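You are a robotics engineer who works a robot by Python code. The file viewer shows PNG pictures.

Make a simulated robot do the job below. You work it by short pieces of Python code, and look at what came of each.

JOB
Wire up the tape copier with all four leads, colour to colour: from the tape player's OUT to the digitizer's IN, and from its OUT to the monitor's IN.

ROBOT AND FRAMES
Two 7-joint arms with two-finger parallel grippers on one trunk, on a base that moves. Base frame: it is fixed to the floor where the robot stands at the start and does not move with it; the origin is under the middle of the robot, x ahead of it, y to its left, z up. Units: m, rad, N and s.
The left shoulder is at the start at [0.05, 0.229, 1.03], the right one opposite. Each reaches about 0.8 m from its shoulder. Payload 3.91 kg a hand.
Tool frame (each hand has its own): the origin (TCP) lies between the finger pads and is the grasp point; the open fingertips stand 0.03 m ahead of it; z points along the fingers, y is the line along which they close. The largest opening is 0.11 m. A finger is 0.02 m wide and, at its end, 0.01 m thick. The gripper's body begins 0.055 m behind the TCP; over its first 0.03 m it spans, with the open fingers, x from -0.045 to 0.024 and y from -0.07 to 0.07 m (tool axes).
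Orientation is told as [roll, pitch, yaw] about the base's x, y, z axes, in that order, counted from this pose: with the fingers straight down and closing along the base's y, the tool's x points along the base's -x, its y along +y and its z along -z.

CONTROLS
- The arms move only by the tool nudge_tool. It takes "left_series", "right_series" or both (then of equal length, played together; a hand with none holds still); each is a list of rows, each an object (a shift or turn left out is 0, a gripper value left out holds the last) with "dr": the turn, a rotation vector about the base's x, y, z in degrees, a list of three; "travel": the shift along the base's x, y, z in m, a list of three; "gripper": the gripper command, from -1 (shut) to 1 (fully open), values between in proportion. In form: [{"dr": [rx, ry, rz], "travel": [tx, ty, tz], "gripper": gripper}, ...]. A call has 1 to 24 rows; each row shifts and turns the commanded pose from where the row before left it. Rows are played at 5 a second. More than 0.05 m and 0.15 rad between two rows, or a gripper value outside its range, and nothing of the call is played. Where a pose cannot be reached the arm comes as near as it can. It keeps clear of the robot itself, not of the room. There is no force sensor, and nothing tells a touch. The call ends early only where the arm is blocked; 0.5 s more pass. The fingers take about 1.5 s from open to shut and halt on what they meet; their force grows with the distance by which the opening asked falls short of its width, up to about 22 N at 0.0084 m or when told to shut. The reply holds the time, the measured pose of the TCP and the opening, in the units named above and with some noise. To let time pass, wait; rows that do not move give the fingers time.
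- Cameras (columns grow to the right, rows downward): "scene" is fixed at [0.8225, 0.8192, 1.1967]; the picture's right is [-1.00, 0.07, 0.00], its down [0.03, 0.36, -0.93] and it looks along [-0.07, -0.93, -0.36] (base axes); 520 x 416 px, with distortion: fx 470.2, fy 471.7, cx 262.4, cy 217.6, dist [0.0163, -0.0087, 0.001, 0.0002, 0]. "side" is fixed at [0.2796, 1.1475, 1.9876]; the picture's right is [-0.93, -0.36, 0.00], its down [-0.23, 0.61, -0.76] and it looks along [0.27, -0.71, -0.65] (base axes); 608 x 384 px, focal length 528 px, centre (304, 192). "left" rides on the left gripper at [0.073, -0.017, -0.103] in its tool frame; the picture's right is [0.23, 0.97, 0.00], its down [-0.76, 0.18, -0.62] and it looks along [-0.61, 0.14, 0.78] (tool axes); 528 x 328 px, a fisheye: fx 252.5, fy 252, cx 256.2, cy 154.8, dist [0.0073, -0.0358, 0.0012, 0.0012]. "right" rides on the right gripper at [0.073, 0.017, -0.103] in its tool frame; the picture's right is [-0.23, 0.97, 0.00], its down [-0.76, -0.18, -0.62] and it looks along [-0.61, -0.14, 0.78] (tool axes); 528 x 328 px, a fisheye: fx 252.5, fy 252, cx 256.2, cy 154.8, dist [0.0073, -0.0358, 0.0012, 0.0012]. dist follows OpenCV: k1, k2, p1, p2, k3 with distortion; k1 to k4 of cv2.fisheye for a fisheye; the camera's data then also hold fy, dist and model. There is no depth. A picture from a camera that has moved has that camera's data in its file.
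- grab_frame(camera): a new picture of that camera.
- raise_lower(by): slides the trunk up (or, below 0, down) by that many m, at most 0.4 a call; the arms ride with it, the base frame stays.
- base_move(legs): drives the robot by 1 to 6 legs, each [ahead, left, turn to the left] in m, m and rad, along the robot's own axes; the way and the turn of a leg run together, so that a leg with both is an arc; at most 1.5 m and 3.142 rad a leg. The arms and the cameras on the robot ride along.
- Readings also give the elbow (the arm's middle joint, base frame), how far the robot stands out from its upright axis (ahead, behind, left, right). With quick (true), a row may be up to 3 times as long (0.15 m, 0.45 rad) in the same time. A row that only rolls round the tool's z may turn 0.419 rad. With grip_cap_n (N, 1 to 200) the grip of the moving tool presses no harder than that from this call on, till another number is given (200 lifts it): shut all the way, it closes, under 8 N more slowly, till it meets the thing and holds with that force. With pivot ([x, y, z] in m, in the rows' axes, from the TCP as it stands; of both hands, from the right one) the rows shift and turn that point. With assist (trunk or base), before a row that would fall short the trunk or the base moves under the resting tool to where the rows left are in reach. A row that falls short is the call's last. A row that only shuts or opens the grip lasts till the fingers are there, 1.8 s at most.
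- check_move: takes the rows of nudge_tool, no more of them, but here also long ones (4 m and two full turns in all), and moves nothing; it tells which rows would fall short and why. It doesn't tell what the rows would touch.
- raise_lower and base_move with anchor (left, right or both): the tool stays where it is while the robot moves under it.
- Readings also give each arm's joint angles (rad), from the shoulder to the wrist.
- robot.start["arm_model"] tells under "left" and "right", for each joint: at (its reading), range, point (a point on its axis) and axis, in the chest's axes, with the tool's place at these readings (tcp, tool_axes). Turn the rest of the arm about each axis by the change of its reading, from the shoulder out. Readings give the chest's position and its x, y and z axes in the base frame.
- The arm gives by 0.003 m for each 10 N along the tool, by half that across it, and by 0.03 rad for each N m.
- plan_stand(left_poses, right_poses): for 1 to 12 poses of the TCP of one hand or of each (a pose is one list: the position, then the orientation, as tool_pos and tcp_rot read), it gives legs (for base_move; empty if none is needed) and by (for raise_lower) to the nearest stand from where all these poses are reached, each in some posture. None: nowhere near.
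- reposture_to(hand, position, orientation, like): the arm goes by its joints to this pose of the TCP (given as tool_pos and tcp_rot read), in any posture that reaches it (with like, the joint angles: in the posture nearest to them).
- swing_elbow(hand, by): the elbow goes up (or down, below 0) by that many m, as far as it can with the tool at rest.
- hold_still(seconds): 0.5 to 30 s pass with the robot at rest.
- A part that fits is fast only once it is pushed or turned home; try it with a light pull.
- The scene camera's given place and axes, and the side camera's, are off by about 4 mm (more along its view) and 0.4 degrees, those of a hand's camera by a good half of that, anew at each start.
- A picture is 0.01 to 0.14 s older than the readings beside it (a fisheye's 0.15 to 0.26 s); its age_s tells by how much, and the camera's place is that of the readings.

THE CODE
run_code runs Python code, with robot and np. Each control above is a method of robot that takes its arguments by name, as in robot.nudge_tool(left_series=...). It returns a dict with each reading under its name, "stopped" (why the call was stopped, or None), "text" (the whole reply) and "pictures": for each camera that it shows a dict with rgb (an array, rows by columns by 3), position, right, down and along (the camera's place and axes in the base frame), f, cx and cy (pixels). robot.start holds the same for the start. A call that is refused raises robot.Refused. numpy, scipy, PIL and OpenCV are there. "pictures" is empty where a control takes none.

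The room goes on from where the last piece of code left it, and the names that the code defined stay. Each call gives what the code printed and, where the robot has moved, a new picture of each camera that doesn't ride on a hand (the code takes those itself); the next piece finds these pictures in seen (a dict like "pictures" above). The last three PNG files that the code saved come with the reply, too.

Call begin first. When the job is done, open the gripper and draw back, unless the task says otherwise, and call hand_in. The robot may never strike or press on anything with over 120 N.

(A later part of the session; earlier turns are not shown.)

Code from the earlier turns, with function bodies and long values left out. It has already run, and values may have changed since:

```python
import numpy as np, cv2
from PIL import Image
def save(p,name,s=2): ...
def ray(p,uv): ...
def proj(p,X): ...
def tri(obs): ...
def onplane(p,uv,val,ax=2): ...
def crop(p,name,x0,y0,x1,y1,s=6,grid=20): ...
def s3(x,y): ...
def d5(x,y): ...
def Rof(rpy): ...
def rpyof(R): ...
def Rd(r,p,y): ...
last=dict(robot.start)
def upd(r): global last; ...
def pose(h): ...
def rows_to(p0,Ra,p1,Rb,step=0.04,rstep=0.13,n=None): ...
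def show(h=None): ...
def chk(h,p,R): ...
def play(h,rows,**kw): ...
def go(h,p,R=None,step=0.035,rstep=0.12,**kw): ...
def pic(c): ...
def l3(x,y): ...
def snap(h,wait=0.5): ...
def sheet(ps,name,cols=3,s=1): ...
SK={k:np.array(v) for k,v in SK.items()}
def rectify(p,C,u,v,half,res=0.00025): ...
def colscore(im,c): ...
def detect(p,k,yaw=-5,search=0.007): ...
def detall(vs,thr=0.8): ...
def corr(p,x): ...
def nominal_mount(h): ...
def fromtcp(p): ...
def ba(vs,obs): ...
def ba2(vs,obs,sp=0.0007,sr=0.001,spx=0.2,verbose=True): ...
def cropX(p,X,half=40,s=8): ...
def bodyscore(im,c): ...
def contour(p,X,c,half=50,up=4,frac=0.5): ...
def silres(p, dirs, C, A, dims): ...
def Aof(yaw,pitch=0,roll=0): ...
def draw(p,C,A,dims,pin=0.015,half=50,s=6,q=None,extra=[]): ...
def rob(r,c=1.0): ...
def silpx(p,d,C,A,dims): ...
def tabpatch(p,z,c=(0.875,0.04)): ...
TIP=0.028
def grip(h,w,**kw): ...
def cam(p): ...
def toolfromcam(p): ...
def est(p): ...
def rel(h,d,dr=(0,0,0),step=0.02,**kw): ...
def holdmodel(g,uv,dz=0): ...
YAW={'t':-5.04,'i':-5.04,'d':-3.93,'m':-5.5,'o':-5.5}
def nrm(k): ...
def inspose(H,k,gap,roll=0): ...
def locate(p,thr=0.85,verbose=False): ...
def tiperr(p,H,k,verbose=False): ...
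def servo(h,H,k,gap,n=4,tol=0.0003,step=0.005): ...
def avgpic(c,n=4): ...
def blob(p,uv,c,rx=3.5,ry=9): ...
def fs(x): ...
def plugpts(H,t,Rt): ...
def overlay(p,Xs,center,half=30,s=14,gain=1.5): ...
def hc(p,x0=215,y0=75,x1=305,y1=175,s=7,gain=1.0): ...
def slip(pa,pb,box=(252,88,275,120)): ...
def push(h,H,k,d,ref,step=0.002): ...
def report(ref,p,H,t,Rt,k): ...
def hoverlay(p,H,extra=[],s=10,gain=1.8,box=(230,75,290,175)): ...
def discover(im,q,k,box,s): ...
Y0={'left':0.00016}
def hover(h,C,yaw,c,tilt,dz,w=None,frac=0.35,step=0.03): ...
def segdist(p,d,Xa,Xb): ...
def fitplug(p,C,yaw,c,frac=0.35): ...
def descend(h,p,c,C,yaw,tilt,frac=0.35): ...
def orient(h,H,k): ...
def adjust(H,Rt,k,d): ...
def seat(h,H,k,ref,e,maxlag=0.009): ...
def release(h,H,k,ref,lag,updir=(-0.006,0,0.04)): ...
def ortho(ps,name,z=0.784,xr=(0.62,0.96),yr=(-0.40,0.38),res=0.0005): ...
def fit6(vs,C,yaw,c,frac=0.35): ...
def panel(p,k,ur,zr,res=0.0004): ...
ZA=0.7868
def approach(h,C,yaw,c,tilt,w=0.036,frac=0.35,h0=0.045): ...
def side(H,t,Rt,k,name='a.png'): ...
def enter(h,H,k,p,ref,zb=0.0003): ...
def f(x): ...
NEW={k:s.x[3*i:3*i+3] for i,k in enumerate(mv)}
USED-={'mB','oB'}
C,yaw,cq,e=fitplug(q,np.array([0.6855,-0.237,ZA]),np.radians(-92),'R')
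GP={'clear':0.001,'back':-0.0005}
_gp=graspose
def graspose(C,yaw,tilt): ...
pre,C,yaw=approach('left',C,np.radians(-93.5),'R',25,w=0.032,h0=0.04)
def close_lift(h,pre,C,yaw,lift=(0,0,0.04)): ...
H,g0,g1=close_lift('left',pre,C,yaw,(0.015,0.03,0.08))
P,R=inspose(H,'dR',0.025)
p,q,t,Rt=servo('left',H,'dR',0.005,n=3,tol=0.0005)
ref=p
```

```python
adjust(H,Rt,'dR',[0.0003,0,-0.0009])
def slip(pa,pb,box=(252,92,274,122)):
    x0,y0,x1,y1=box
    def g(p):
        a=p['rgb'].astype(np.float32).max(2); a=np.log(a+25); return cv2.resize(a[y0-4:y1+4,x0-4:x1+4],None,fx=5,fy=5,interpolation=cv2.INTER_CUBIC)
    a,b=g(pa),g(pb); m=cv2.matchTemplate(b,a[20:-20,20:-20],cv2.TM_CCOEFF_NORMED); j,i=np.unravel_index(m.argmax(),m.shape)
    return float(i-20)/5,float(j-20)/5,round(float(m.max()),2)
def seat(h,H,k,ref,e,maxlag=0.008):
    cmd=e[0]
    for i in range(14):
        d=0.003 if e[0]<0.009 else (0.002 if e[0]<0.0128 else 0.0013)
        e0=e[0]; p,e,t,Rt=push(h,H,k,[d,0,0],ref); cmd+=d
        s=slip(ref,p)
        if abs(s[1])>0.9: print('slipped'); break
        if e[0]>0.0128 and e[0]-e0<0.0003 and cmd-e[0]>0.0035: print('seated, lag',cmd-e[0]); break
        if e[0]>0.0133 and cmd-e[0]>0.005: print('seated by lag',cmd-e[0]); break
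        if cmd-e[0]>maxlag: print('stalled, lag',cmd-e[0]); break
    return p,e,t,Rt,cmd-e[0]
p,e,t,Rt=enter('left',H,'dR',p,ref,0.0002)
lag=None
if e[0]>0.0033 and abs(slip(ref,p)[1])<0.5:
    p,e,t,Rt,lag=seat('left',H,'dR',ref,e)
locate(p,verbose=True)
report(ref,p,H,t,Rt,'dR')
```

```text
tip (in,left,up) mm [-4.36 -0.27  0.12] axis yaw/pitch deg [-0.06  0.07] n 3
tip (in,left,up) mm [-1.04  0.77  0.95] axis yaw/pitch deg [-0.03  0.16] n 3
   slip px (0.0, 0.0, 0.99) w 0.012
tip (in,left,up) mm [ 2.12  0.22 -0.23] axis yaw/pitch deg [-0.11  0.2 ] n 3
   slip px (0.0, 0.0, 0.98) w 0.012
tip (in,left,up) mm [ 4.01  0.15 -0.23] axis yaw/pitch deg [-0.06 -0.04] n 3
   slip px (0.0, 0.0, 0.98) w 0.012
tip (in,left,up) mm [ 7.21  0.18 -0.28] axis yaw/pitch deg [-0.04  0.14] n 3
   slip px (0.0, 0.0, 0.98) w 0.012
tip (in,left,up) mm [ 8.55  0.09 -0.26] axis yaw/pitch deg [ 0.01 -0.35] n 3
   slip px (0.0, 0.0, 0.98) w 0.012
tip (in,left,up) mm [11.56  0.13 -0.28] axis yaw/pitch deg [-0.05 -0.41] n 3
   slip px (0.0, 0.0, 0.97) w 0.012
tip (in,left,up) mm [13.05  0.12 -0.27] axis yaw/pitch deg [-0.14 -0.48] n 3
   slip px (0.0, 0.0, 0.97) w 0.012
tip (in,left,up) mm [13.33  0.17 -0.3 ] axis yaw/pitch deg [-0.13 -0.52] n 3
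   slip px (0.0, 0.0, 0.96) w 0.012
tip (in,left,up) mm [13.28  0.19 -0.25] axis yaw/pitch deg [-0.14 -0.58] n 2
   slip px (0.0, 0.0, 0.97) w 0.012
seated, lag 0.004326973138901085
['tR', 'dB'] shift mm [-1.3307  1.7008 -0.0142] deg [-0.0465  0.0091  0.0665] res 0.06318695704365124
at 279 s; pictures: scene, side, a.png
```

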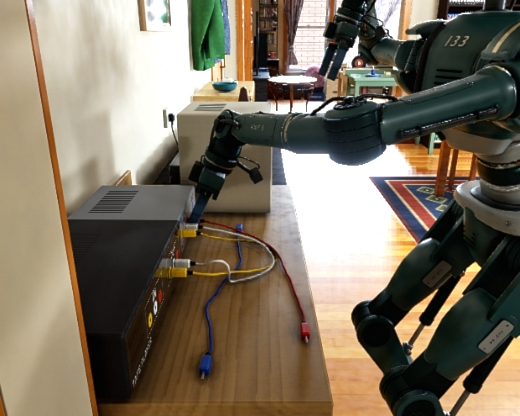

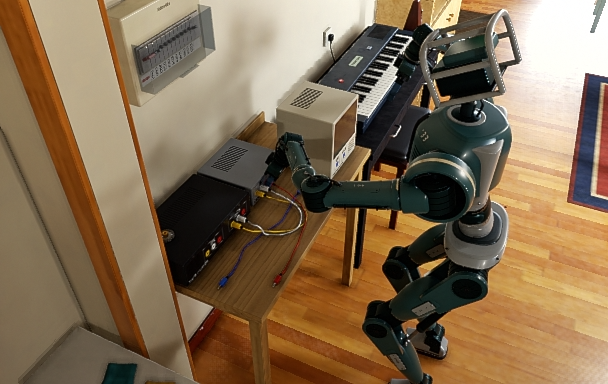

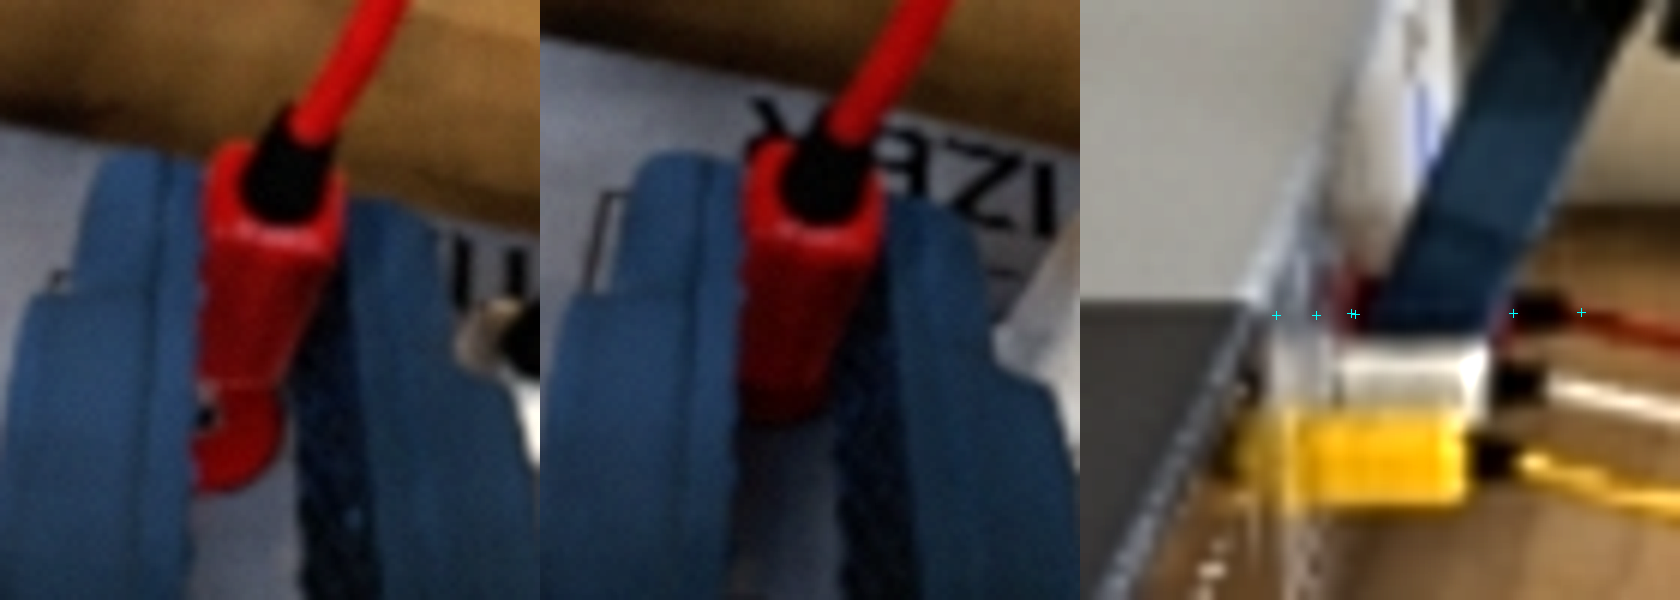

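```python
p,e,t,Rt=push('left',H,'dR',[0.0012,0,0],ref)
p=release('left',H,'dR',ref,lag+0.0012+0.001,updir=(-0.015,0,0.04))
go('left',[0.82,-0.06,0.94],Rd(0,-15,0)); grip('left',0.04)
go('left',[0.74,0.15,0.92],Rd(0,-10,45))
p,C,yaw,im=hover('left',np.array([0.717,0.237,ZA]),np.radians(85),'R',10,0.05)
Image.fromarray(im).save('b.png'); save(p,'l.png',2); show('left')
```

```text
tip (in,left,up) mm [13.39  0.12 -0.38] axis yaw/pitch deg [ 0.02 -0.79] n 3
   slip px (0.0, 0.0, 0.96) w 0.012
tip (in,left,up) mm [13.33  0.16 -0.25] axis yaw/pitch deg [-0.17 -0.45] n 3
   slip px (0.0, 0.0, 0.96) w 0.012
tip (in,left,up) mm [16.08  0.95 -0.07] axis yaw/pitch deg [-0.2   0.09] n 3
ERR left [-0.0028 -0.0003 -0.0012] 0.007873390031561567
ERR left [-0.0033 -0.0025 -0.0001] 0.004228431746921605
ERR left [0.0037 0.0016 0.0017] 0.00351057754732782
plug [0.7153 0.2361 0.7868] 85.3 res 0.11
left [0.7203 0.2346 0.8635] [ -0.1 -10.1  85. ] w 0.0399 q [ 1.2   1.14 -1.39  1.82  1.24 -1.56  2.17] elb [0.48 0.37 1.09]
at 291 s; pictures: scene, side, a.png, b.png, l.png
```

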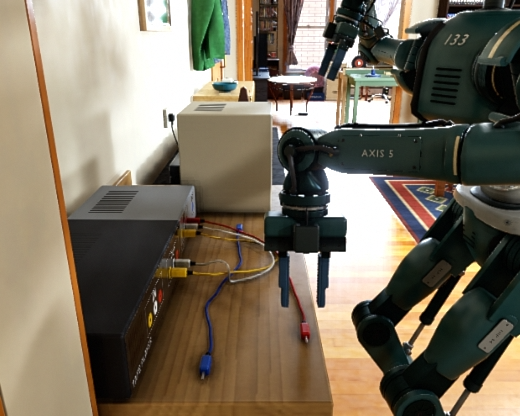

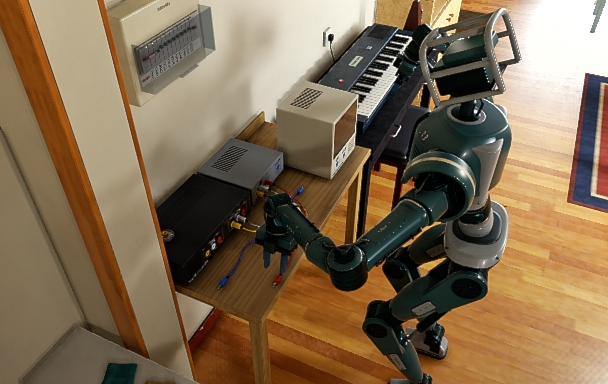

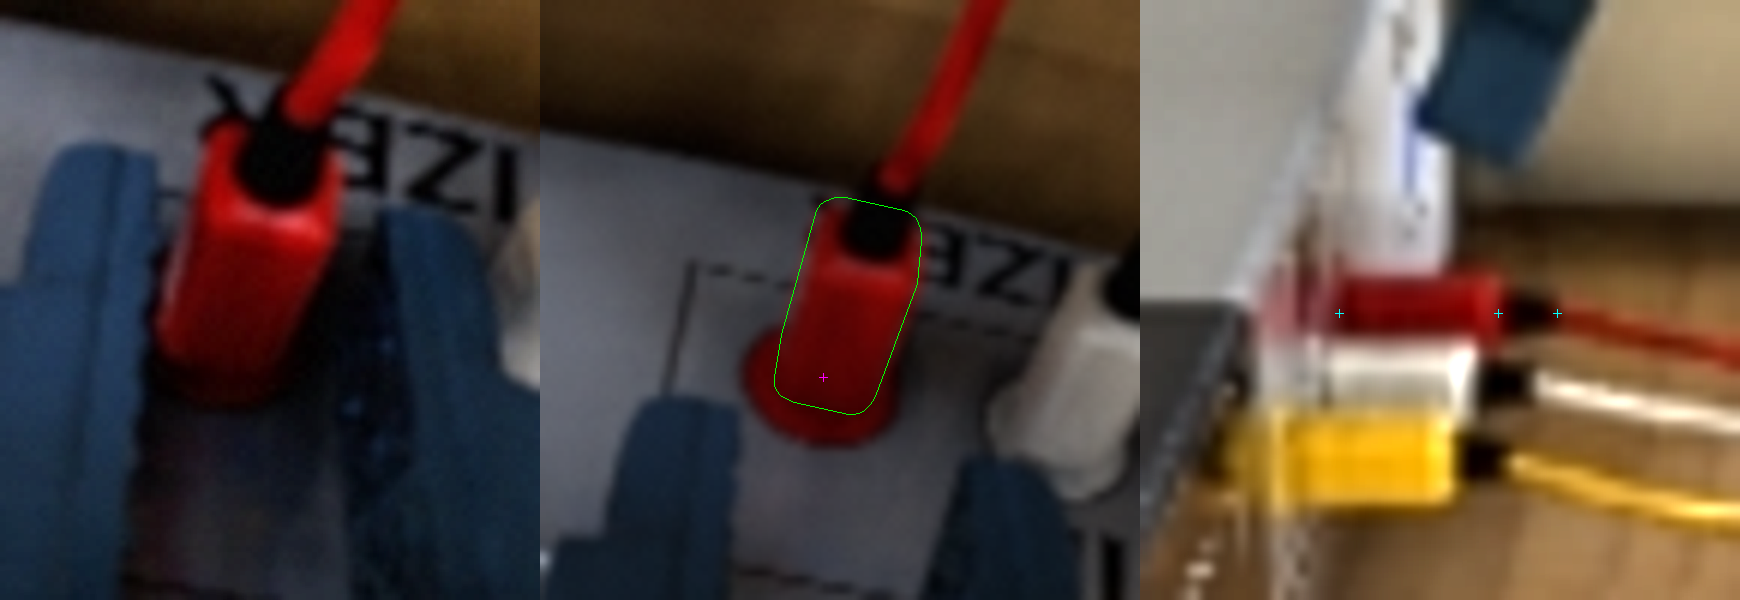

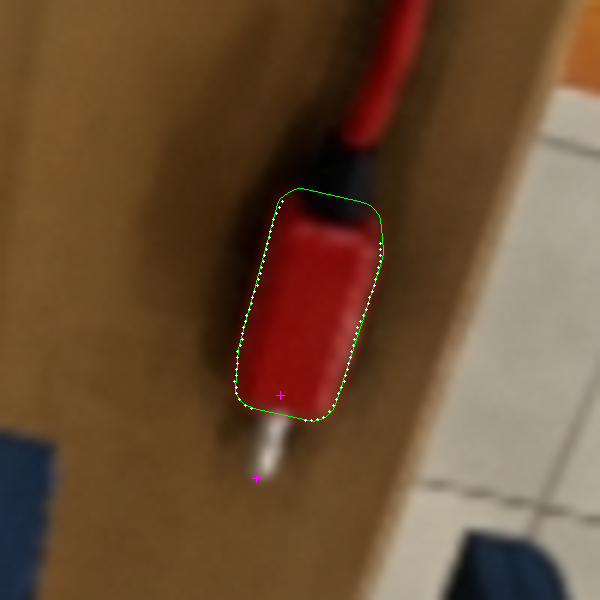

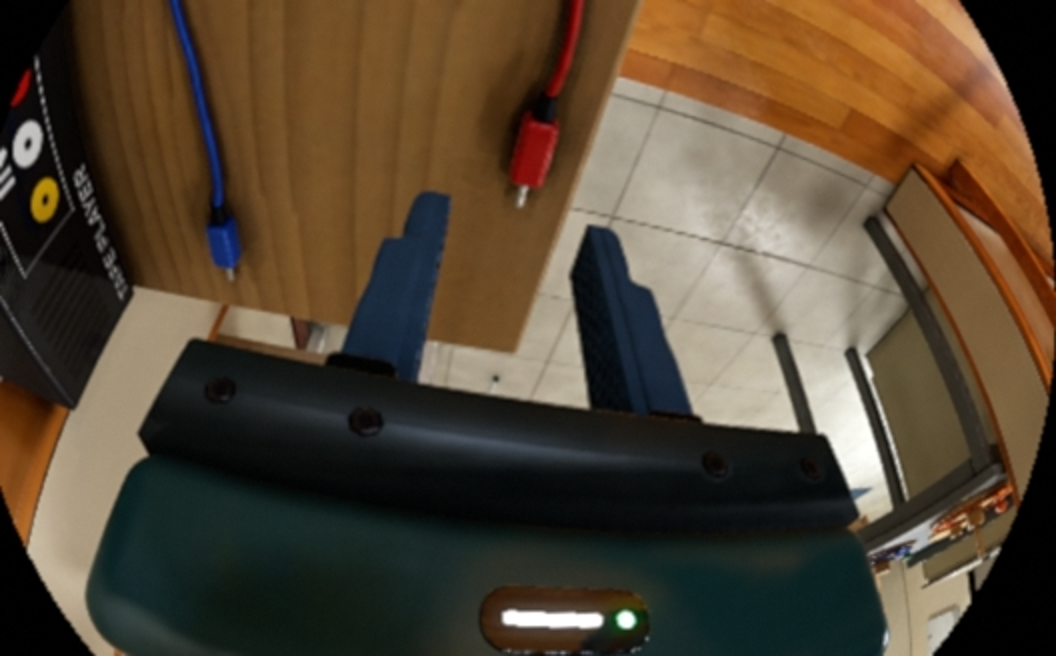

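```python
GP={'clear':0.0012,'back':0.001}
pre,C,yaw=approach('left',C,yaw,'R',10,w=0.034,h0=0.04)
```

```text
n 0 plug [0.7169 0.2364 0.7868] 84.7 tool [0.7171 0.2298 0.8508] reading z 0.8507 0.8508 in tool [0.0043 0.0008 0.0642]
n 0 plug [0.7161 0.2361 0.7868] 85.3 tool [0.7158 0.2311 0.8282] reading z 0.829 0.8282 in tool [ 0.0023 -0.0002  0.0416]
n 0 plug [0.7159 0.2352 0.7868] 85.7 tool [0.7148 0.2307 0.8115] reading z 0.8119 0.8115 in tool [-0.0001 -0.0006  0.0251]
at 296 s; pictures: scene, side, b.png, l.png
```

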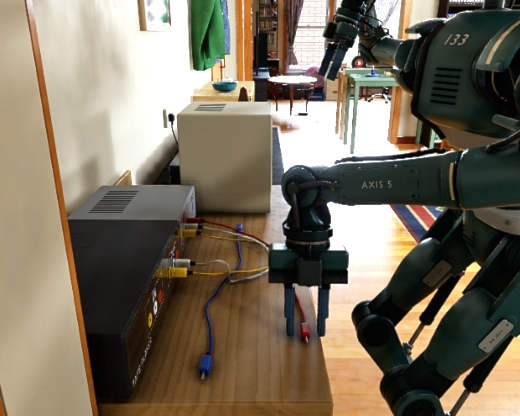

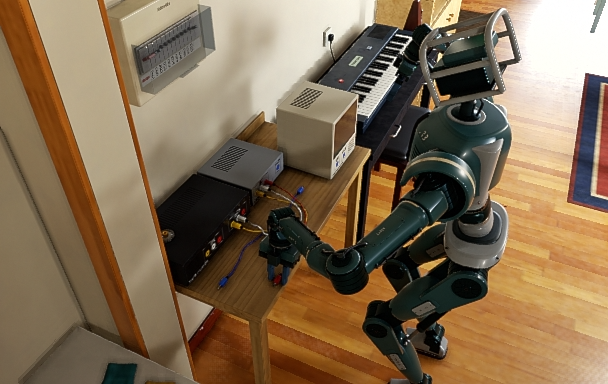

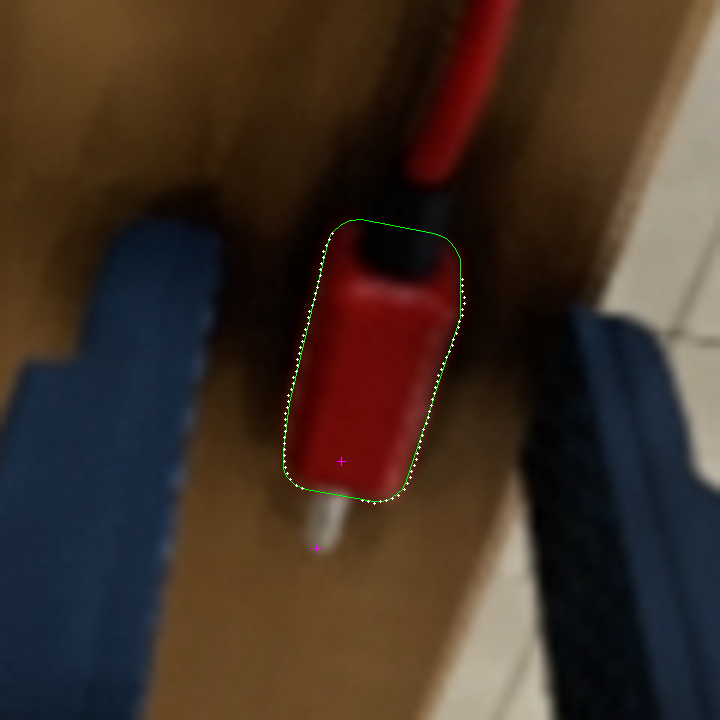

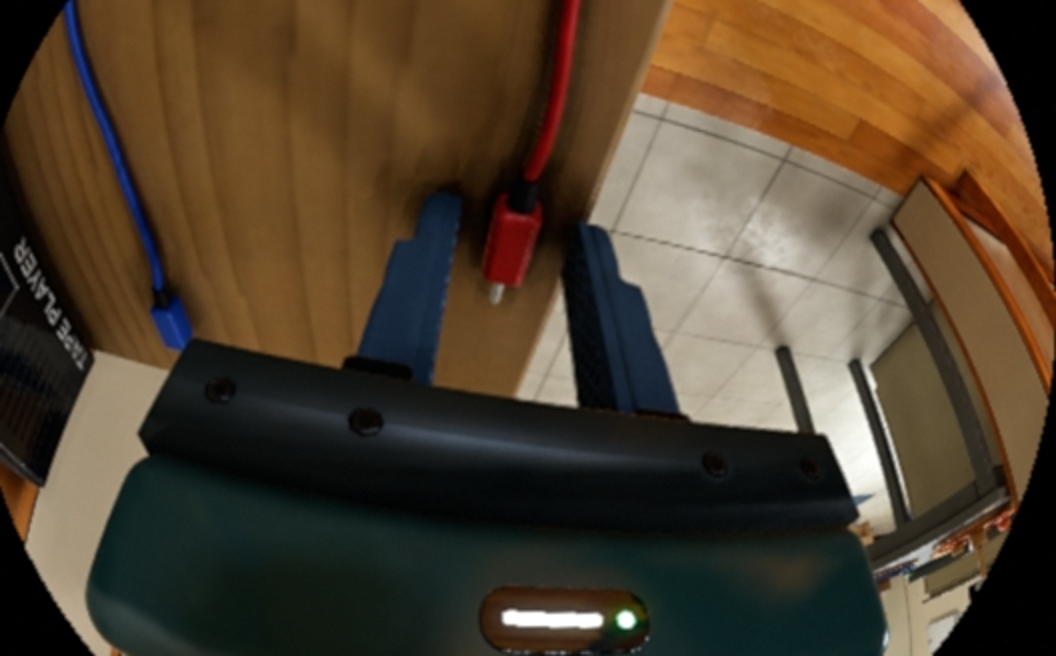

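```python
H,g0,g1=close_lift('left',pre,C,yaw,(0.005,-0.015,0.05))
P,R=inspose(H,'tR',0.022); print(P,np.degrees(rpyof(R)))
go('left',[0.76,0.14,0.94],Rd(0,-10,55),step=0.015,rstep=0.09)
go('left',P+[0,0,0.09],R,step=0.015,rstep=0.09)
go('left',P,R,step=0.012)
orient('left',H,'tR')
p,q,t,Rt=servo('left',H,'tR',0.005,n=3,tol=0.0005); ref=p
sc=side(H,t,Rt,'tR'); print(slip(g1,p)); save(p,'l.png',2)
```

```text
{'tip': array([-0.0284,  0.0002,  0.031 ]), 'ax': array([-0.9844,  0.    ,  0.1758])} w 0.0121 0.0121 slip (0.4, 0.0, 0.73)
[0.8638 0.0489 0.8491] [  0.     -10.1229  -5.04  ]
ERR left [-0.0005 -0.0029  0.0012] 0.006091257876778829
ERR left [-0.0019  0.0036 -0.0014] 0.008763209478089505
tip (in,left,up) mm [-20.05   1.63  -1.09] axis yaw/pitch deg [ 0.34 -0.3 ] n 3
['iY', 'iW', 'iR'] shift mm [-0.4594  0.1638  0.0418] deg [0.0027 0.0025 0.0086] res 0.022286794804156174
tip (in,left,up) mm [-20.03   1.67  -0.95] axis yaw/pitch deg [ 0.34 -0.29] n 3
tip (in,left,up) mm [-4.42 -1.48  1.56] axis yaw/pitch deg [ 0.32 -0.36] n 3
tip (in,left,up) mm [-5.1  -0.06  0.06] axis yaw/pitch deg [ 0.38 -0.35] n 3
(-0.4, 0.2, 0.91)
at 310 s; pictures: scene, side, b.png, a.png, l.png
```

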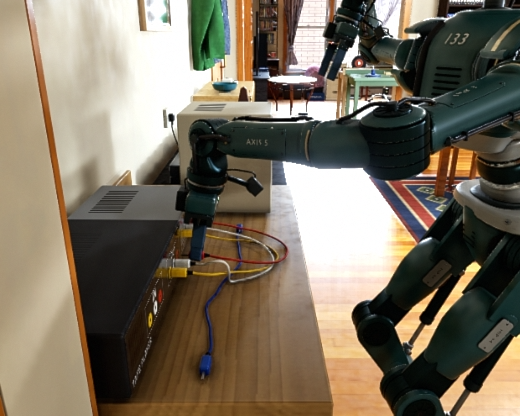

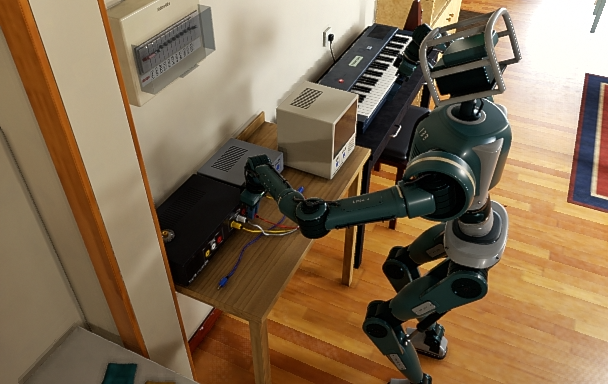

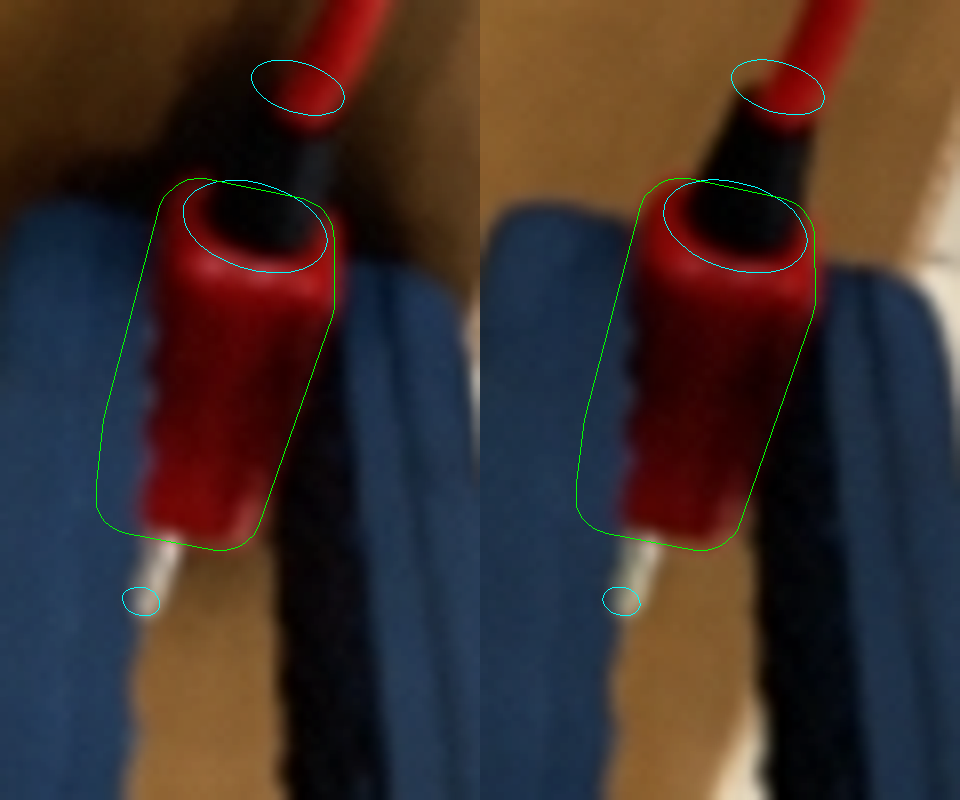

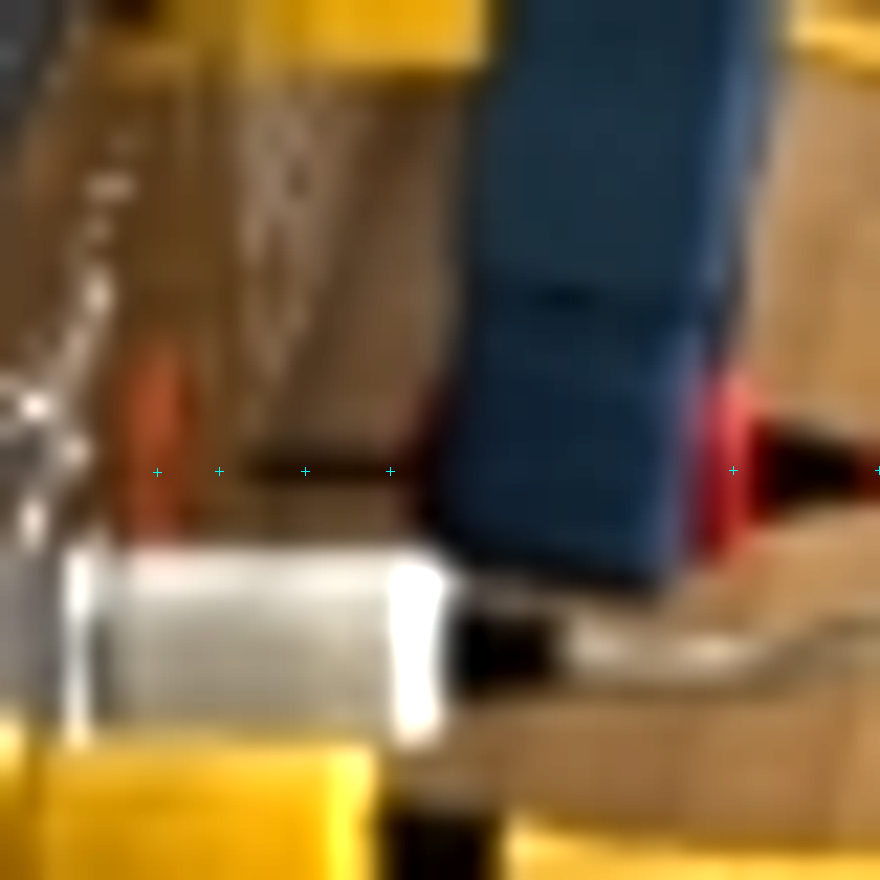

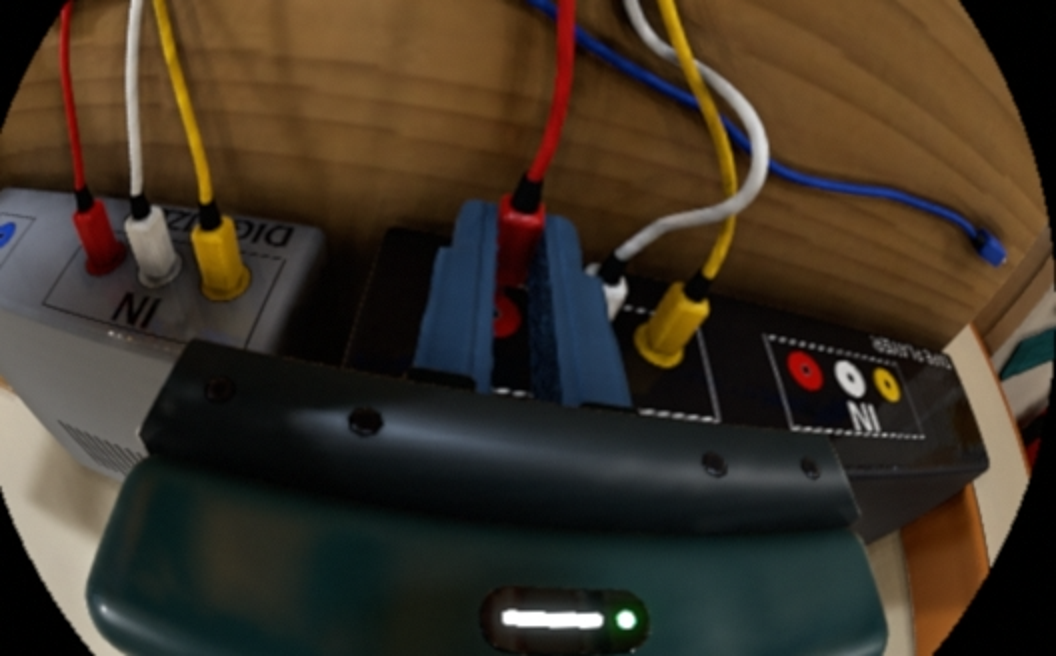

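```python
adjust(H,Rt,'tR',[0,0.0002,0.0004])
p,e,t,Rt=enter('left',H,'tR',p,ref,0.0001)
lag=None
if e[0]>0.0033 and abs(slip(ref,p)[1])<0.5:
    p,e,t,Rt,lag=seat('left',H,'tR',ref,e)
locate(p,verbose=True)
report(ref,p,H,t,Rt,'tR')
```

```text
tip (in,left,up) mm [-5.1   0.14  0.46] axis yaw/pitch deg [ 0.38 -0.35] n 3
tip (in,left,up) mm [-1.2   0.94 -1.47] axis yaw/pitch deg [ 0.38 -0.32] n 3
   slip px (0.0, 0.0, 1.0) w 0.0121
tip (in,left,up) mm [ 0.96 -0.2   0.06] axis yaw/pitch deg [ 0.32 -0.41] n 3
   slip px (0.0, 0.0, 1.0) w 0.0121
tip (in,left,up) mm [3.36 0.26 0.26] axis yaw/pitch deg [ 0.31 -0.36] n 3
   slip px (0.0, 0.0, 1.0) w 0.0121
tip (in,left,up) mm [ 5.7  0.3 -0.1] axis yaw/pitch deg [ 0.31 -0.61] n 3
   slip px (0.0, 0.0, 1.0) w 0.0121
tip (in,left,up) mm [7.99 0.07 0.23] axis yaw/pitch deg [ 0.23 -0.58] n 3
   slip px (0.0, 0.0, 1.0) w 0.0121
tip (in,left,up) mm [10.11  0.7  -0.27] axis yaw/pitch deg [ 0.33 -0.85] n 3
   slip px (0.0, 0.0, 0.99) w 0.0121
tip (in,left,up) mm [10.55  0.49 -0.05] axis yaw/pitch deg [ 0.45 -1.03] n 3
   slip px (0.0, 0.0, 0.99) w 0.0121
tip (in,left,up) mm [13.06  0.45 -0.04] axis yaw/pitch deg [ 0.52 -0.82] n 3
   slip px (0.0, 0.0, 0.99) w 0.0121
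tip (in,left,up) mm [14.6   0.56 -0.16] axis yaw/pitch deg [ 0.29 -0.96] n 3
   slip px (0.0, 0.0, 0.99) w 0.0121
tip (in,left,up) mm [15.03  0.62 -0.21] axis yaw/pitch deg [ 0.28 -1.04] n 3
   slip px (0.0, 0.0, 0.99) w 0.0121
tip (in,left,up) mm [14.89  0.49 -0.18] axis yaw/pitch deg [ 0.24 -1.29] n 3
   slip px (0.0, 0.0, 0.99) w 0.0121
seated, lag 0.00537264007091859
['iY', 'iW', 'iR'] shift mm [-0.834   0.6686 -0.4893] deg [-0.0091  0.0098  0.0159] res 0.04839976454916158
at 322 s; pictures: scene, side, a.png
```

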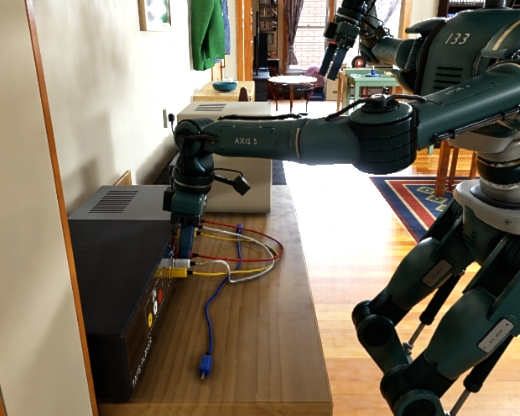

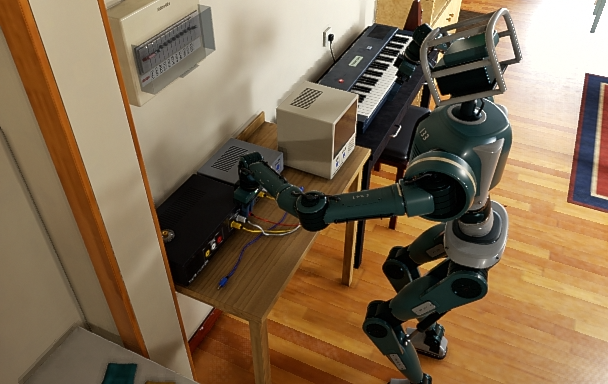

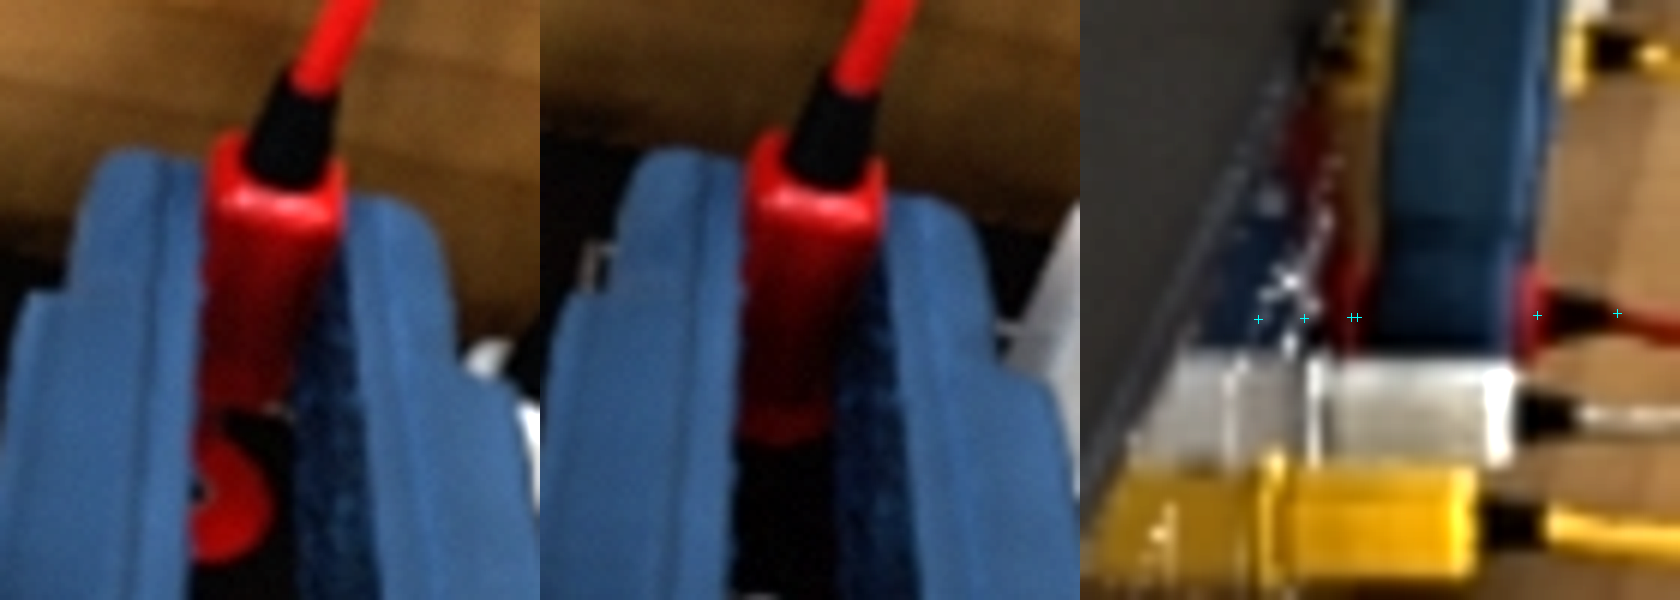

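```python
p=release('left',H,'tR',ref,lag+0.0012,updir=(-0.006,0,0.045))
go('left',[0.73,-0.06,0.98],Rd(0,0,-5)); grip('left',0.11)
T2=snap('left'); q,_,_,_=locate(T2,verbose=True); ortho([q],'b.png'); crop(avgpic('scene',4),'c.png',150,200,320,310,8)
```

```text
tip (in,left,up) mm [14.91  0.3   0.02] axis yaw/pitch deg [ 0.26 -0.7 ] n 3
   slip px (0.0, 0.0, 0.99) w 0.0121
tip (in,left,up) mm [16.82  0.25  0.35] axis yaw/pitch deg [ 0.29 -0.17] n 3
[] shift mm [0. 0. 0.] deg [0. 0. 0.] res None
at 331 s; pictures: scene, side, a.png, b.png, c.png
```

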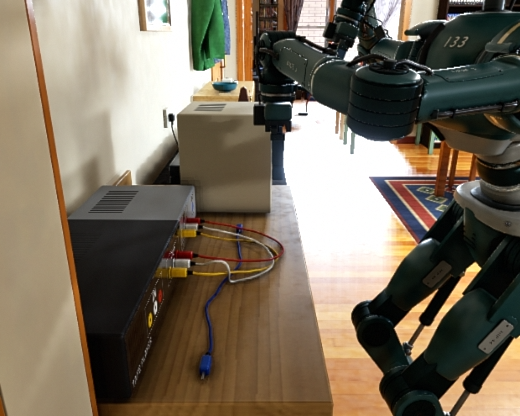

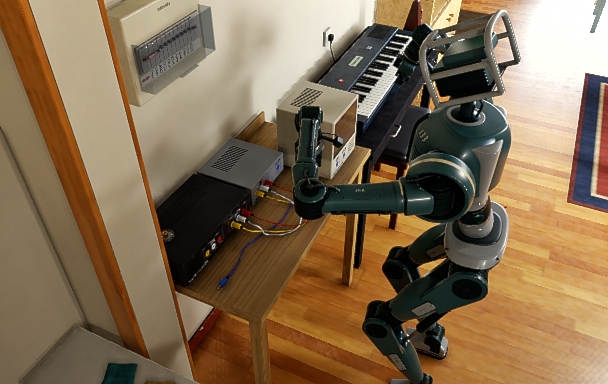

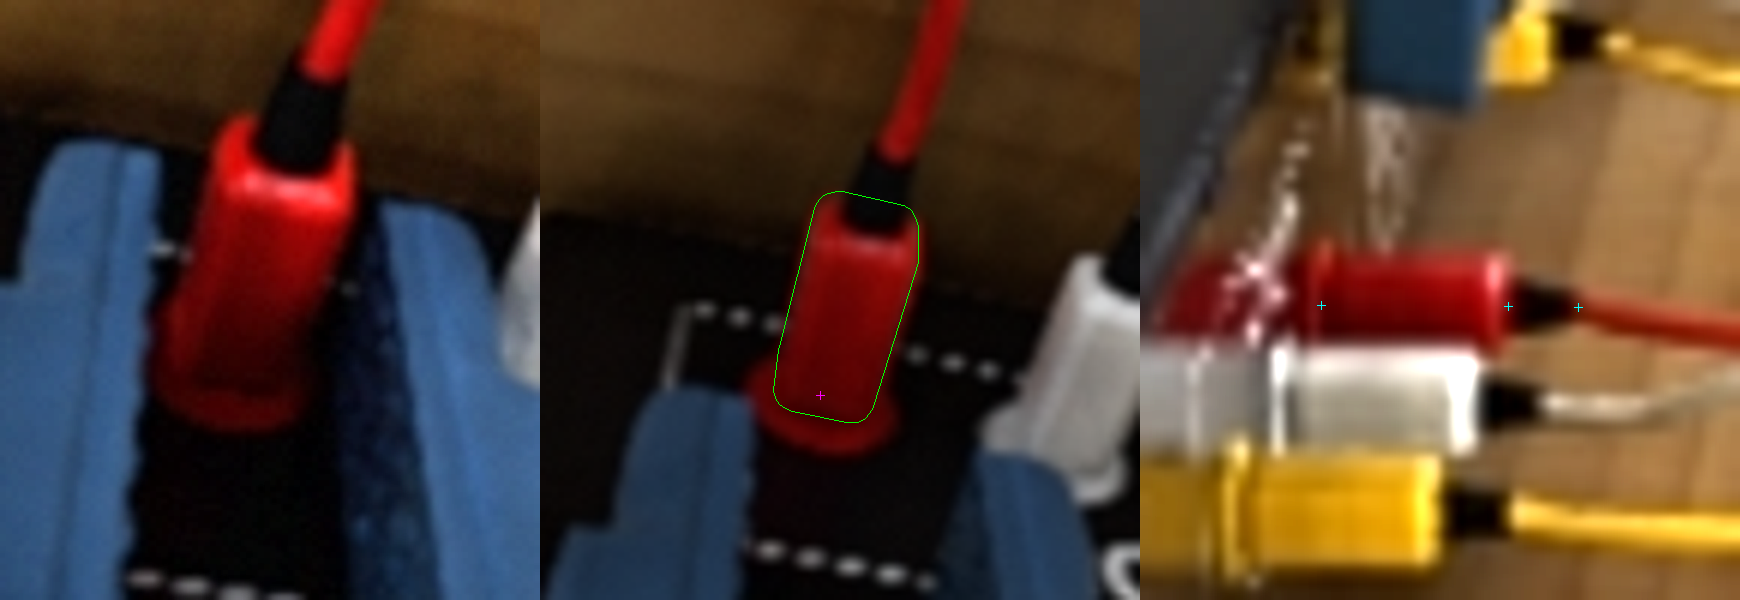

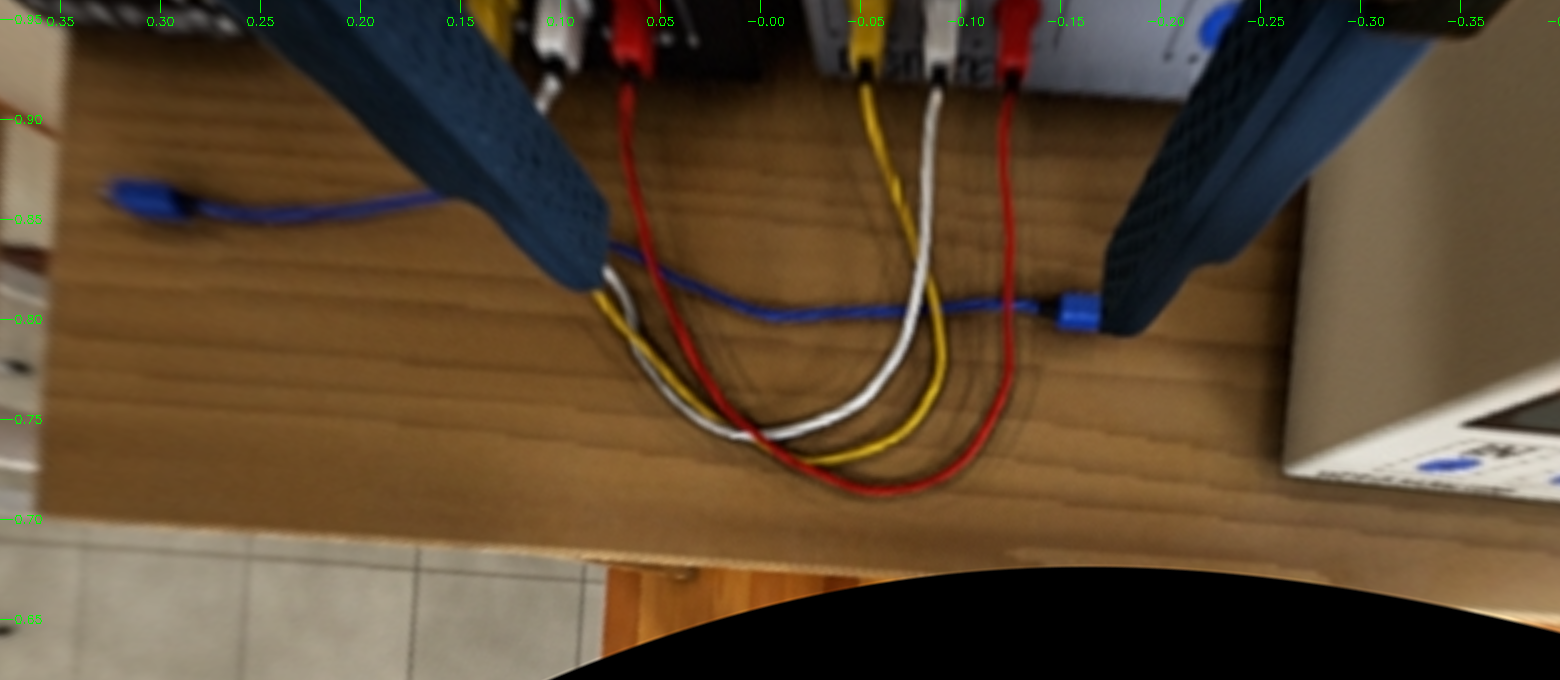

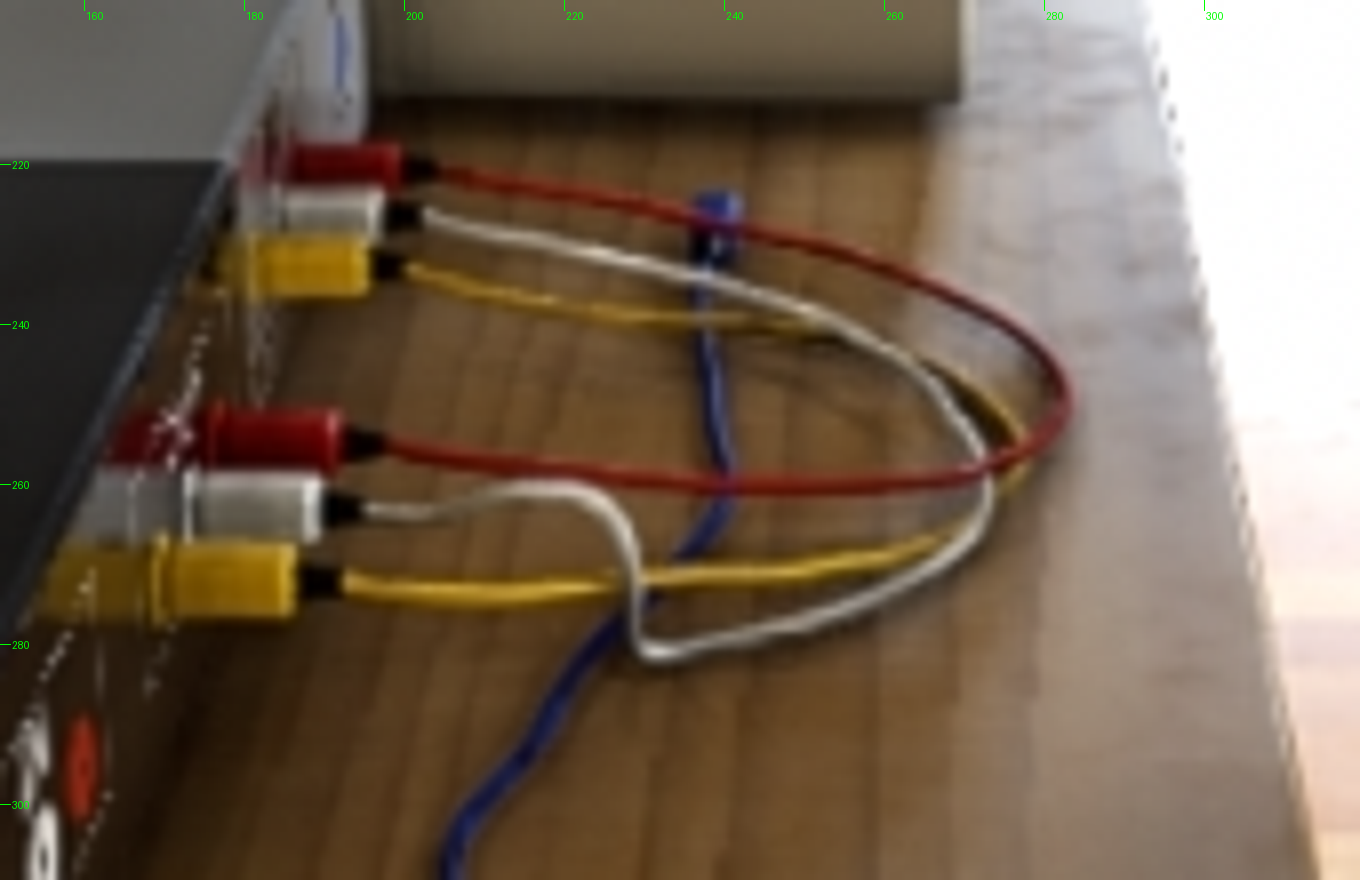

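```python
D=avgpic('side',2); crop(D,'a.png',320,130,608,384,4)
for uv in [(347,287),(357,268),(393,228),(418,183),(435,355),(400,378)]: print(uv,onplane(D,uv,0.0))
print(last['stands out'],last['robot x, y, heading'])
r=robot.plan_stand(left_poses=[[0.803,-0.153,0.812,0,-0.52,-1.69],[0.87,-0.22,0.9,0,-0.52,-1.69],[0.675,-0.305,0.847,0,-0.52,-0.1],[0.88,-0.20,0.85,-0.3,-0.2,-0.07]]); print(r['text'])
```

```text
(347, 287) [ 0.6739 -0.4439 -0.    ]
(357, 268) [ 0.6639 -0.5764  0.    ]
(393, 228) [ 0.5654 -0.918   0.    ]
(418, 183) [ 0.5189 -1.3434  0.    ]
(435, 355) [ 0.2126 -0.2272  0.    ]
(400, 378) [ 0.327  -0.0685  0.    ]
[0.491, 0.295, 0.405, 0.599] [0.2796, -0.1261, -0.002]
legs: [[0.15, 0.0, 0.0]]
by: 0.0
at 331 s; pictures: scene, side, a.png
```

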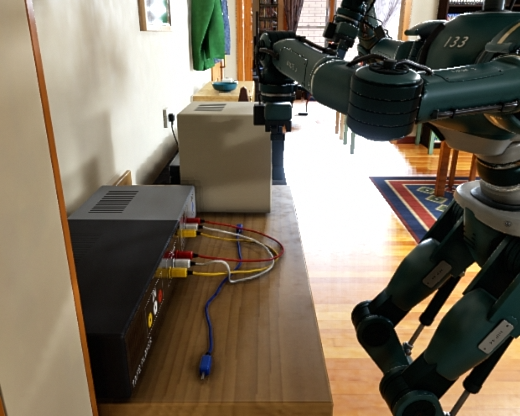

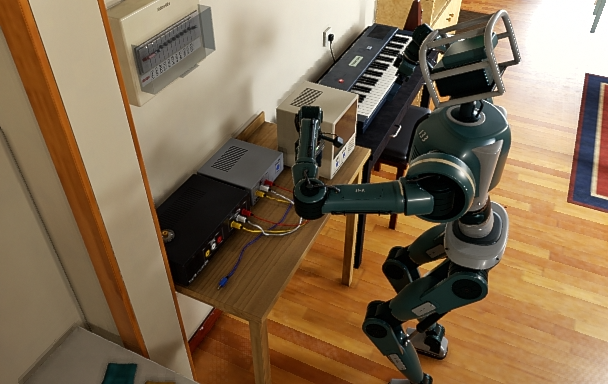

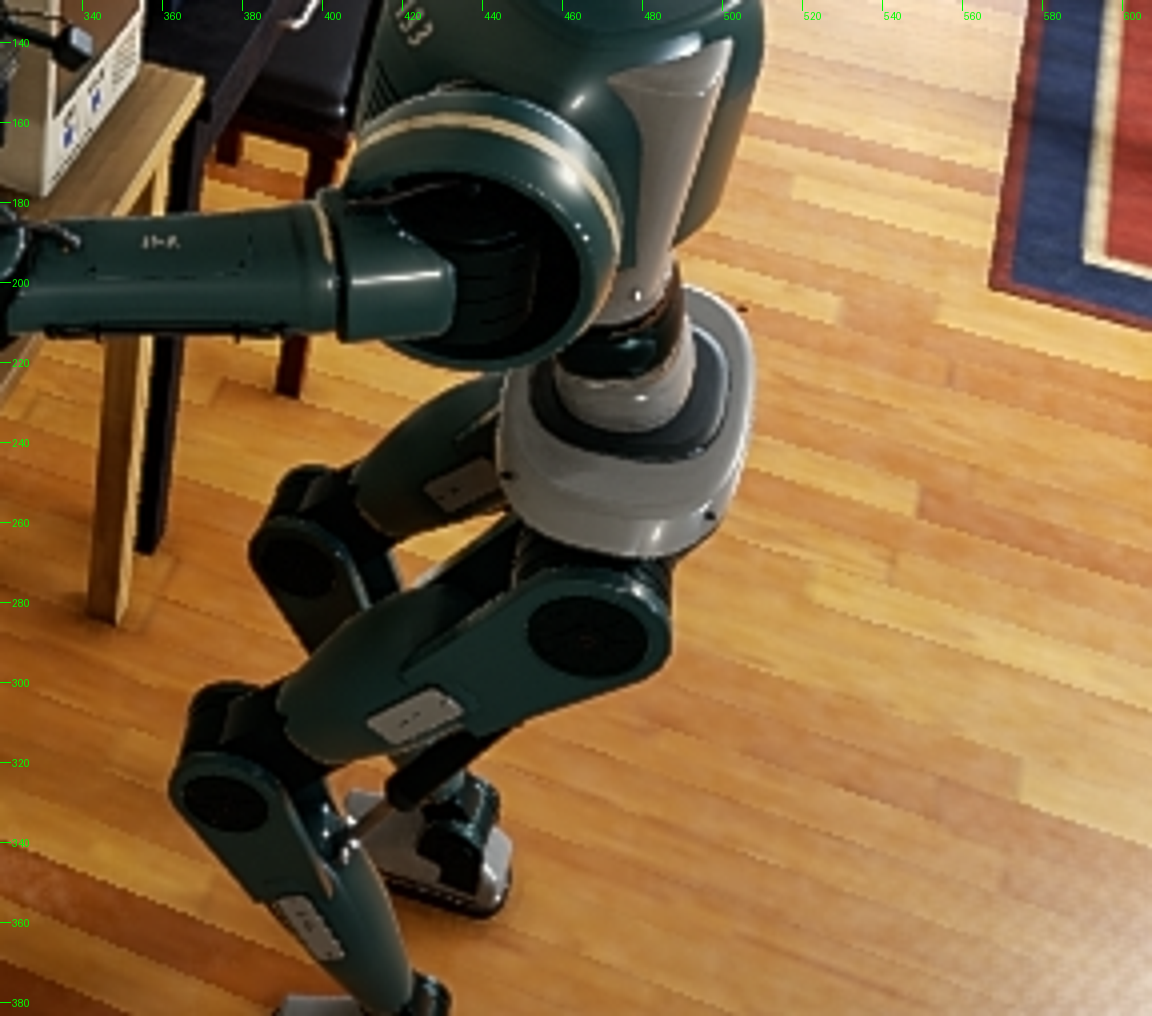

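```python
go('left',[0.70,0.02,0.98],Rd(0,-15,-30)); grip('left',0.04)
r=upd(robot.base_move(legs=[[0,-0.11,0]])); print(r['robot x, y, heading'],r['stands out']); show()
def chkpath(h,poses):
    p0,Ra=pose(h); rows=[]
    for P,R in poses:
        rows+=rows_to(p0,Ra,P,R,n=max(1,24//len(poses))); p0,Ra=np.array(P,float),R
    print(robot.check_move(**{h+'_series':rows})['text'])
Rb=Rd(0,-30,-97)
chkpath('left',[([0.803,-0.153,0.86],Rb),([0.803,-0.153,0.812],Rb),([0.865,-0.21,0.90],Rb),([0.85,-0.22,1.10],Rb),([0.80,-0.28,1.22],Rd(0,-45,-97)),([0.62,-0.22,1.05],Rd(0,-30,-90)),([0.60,-0.30,0.9],Rd(0,-30,-30)),([0.69,-0.305,0.847],Rd(0,-30,-5.5))])
```

```text
[0.2818, -0.2425, -0.001] [0.452, 0.295, 0.513, 0.6]
left [ 0.702  -0.0939  0.9812] [  0.1 -14.8 -30.1] w 0.0393 q [ 1.42  0.85 -1.31  2.13  1.39 -1.56  0.74] elb [0.55 0.2  1.11]
right [ 0.5587 -0.5406  1.1192] [ -0.3 -19.9  -0.1] w 0.1098 q [ 1.82  1.49 -1.03  2.48 -1.22  1.85 -2.1 ] elb [ 0.37 -0.78  1.16]
every row is in reach
at 336 s; pictures: scene, side
```

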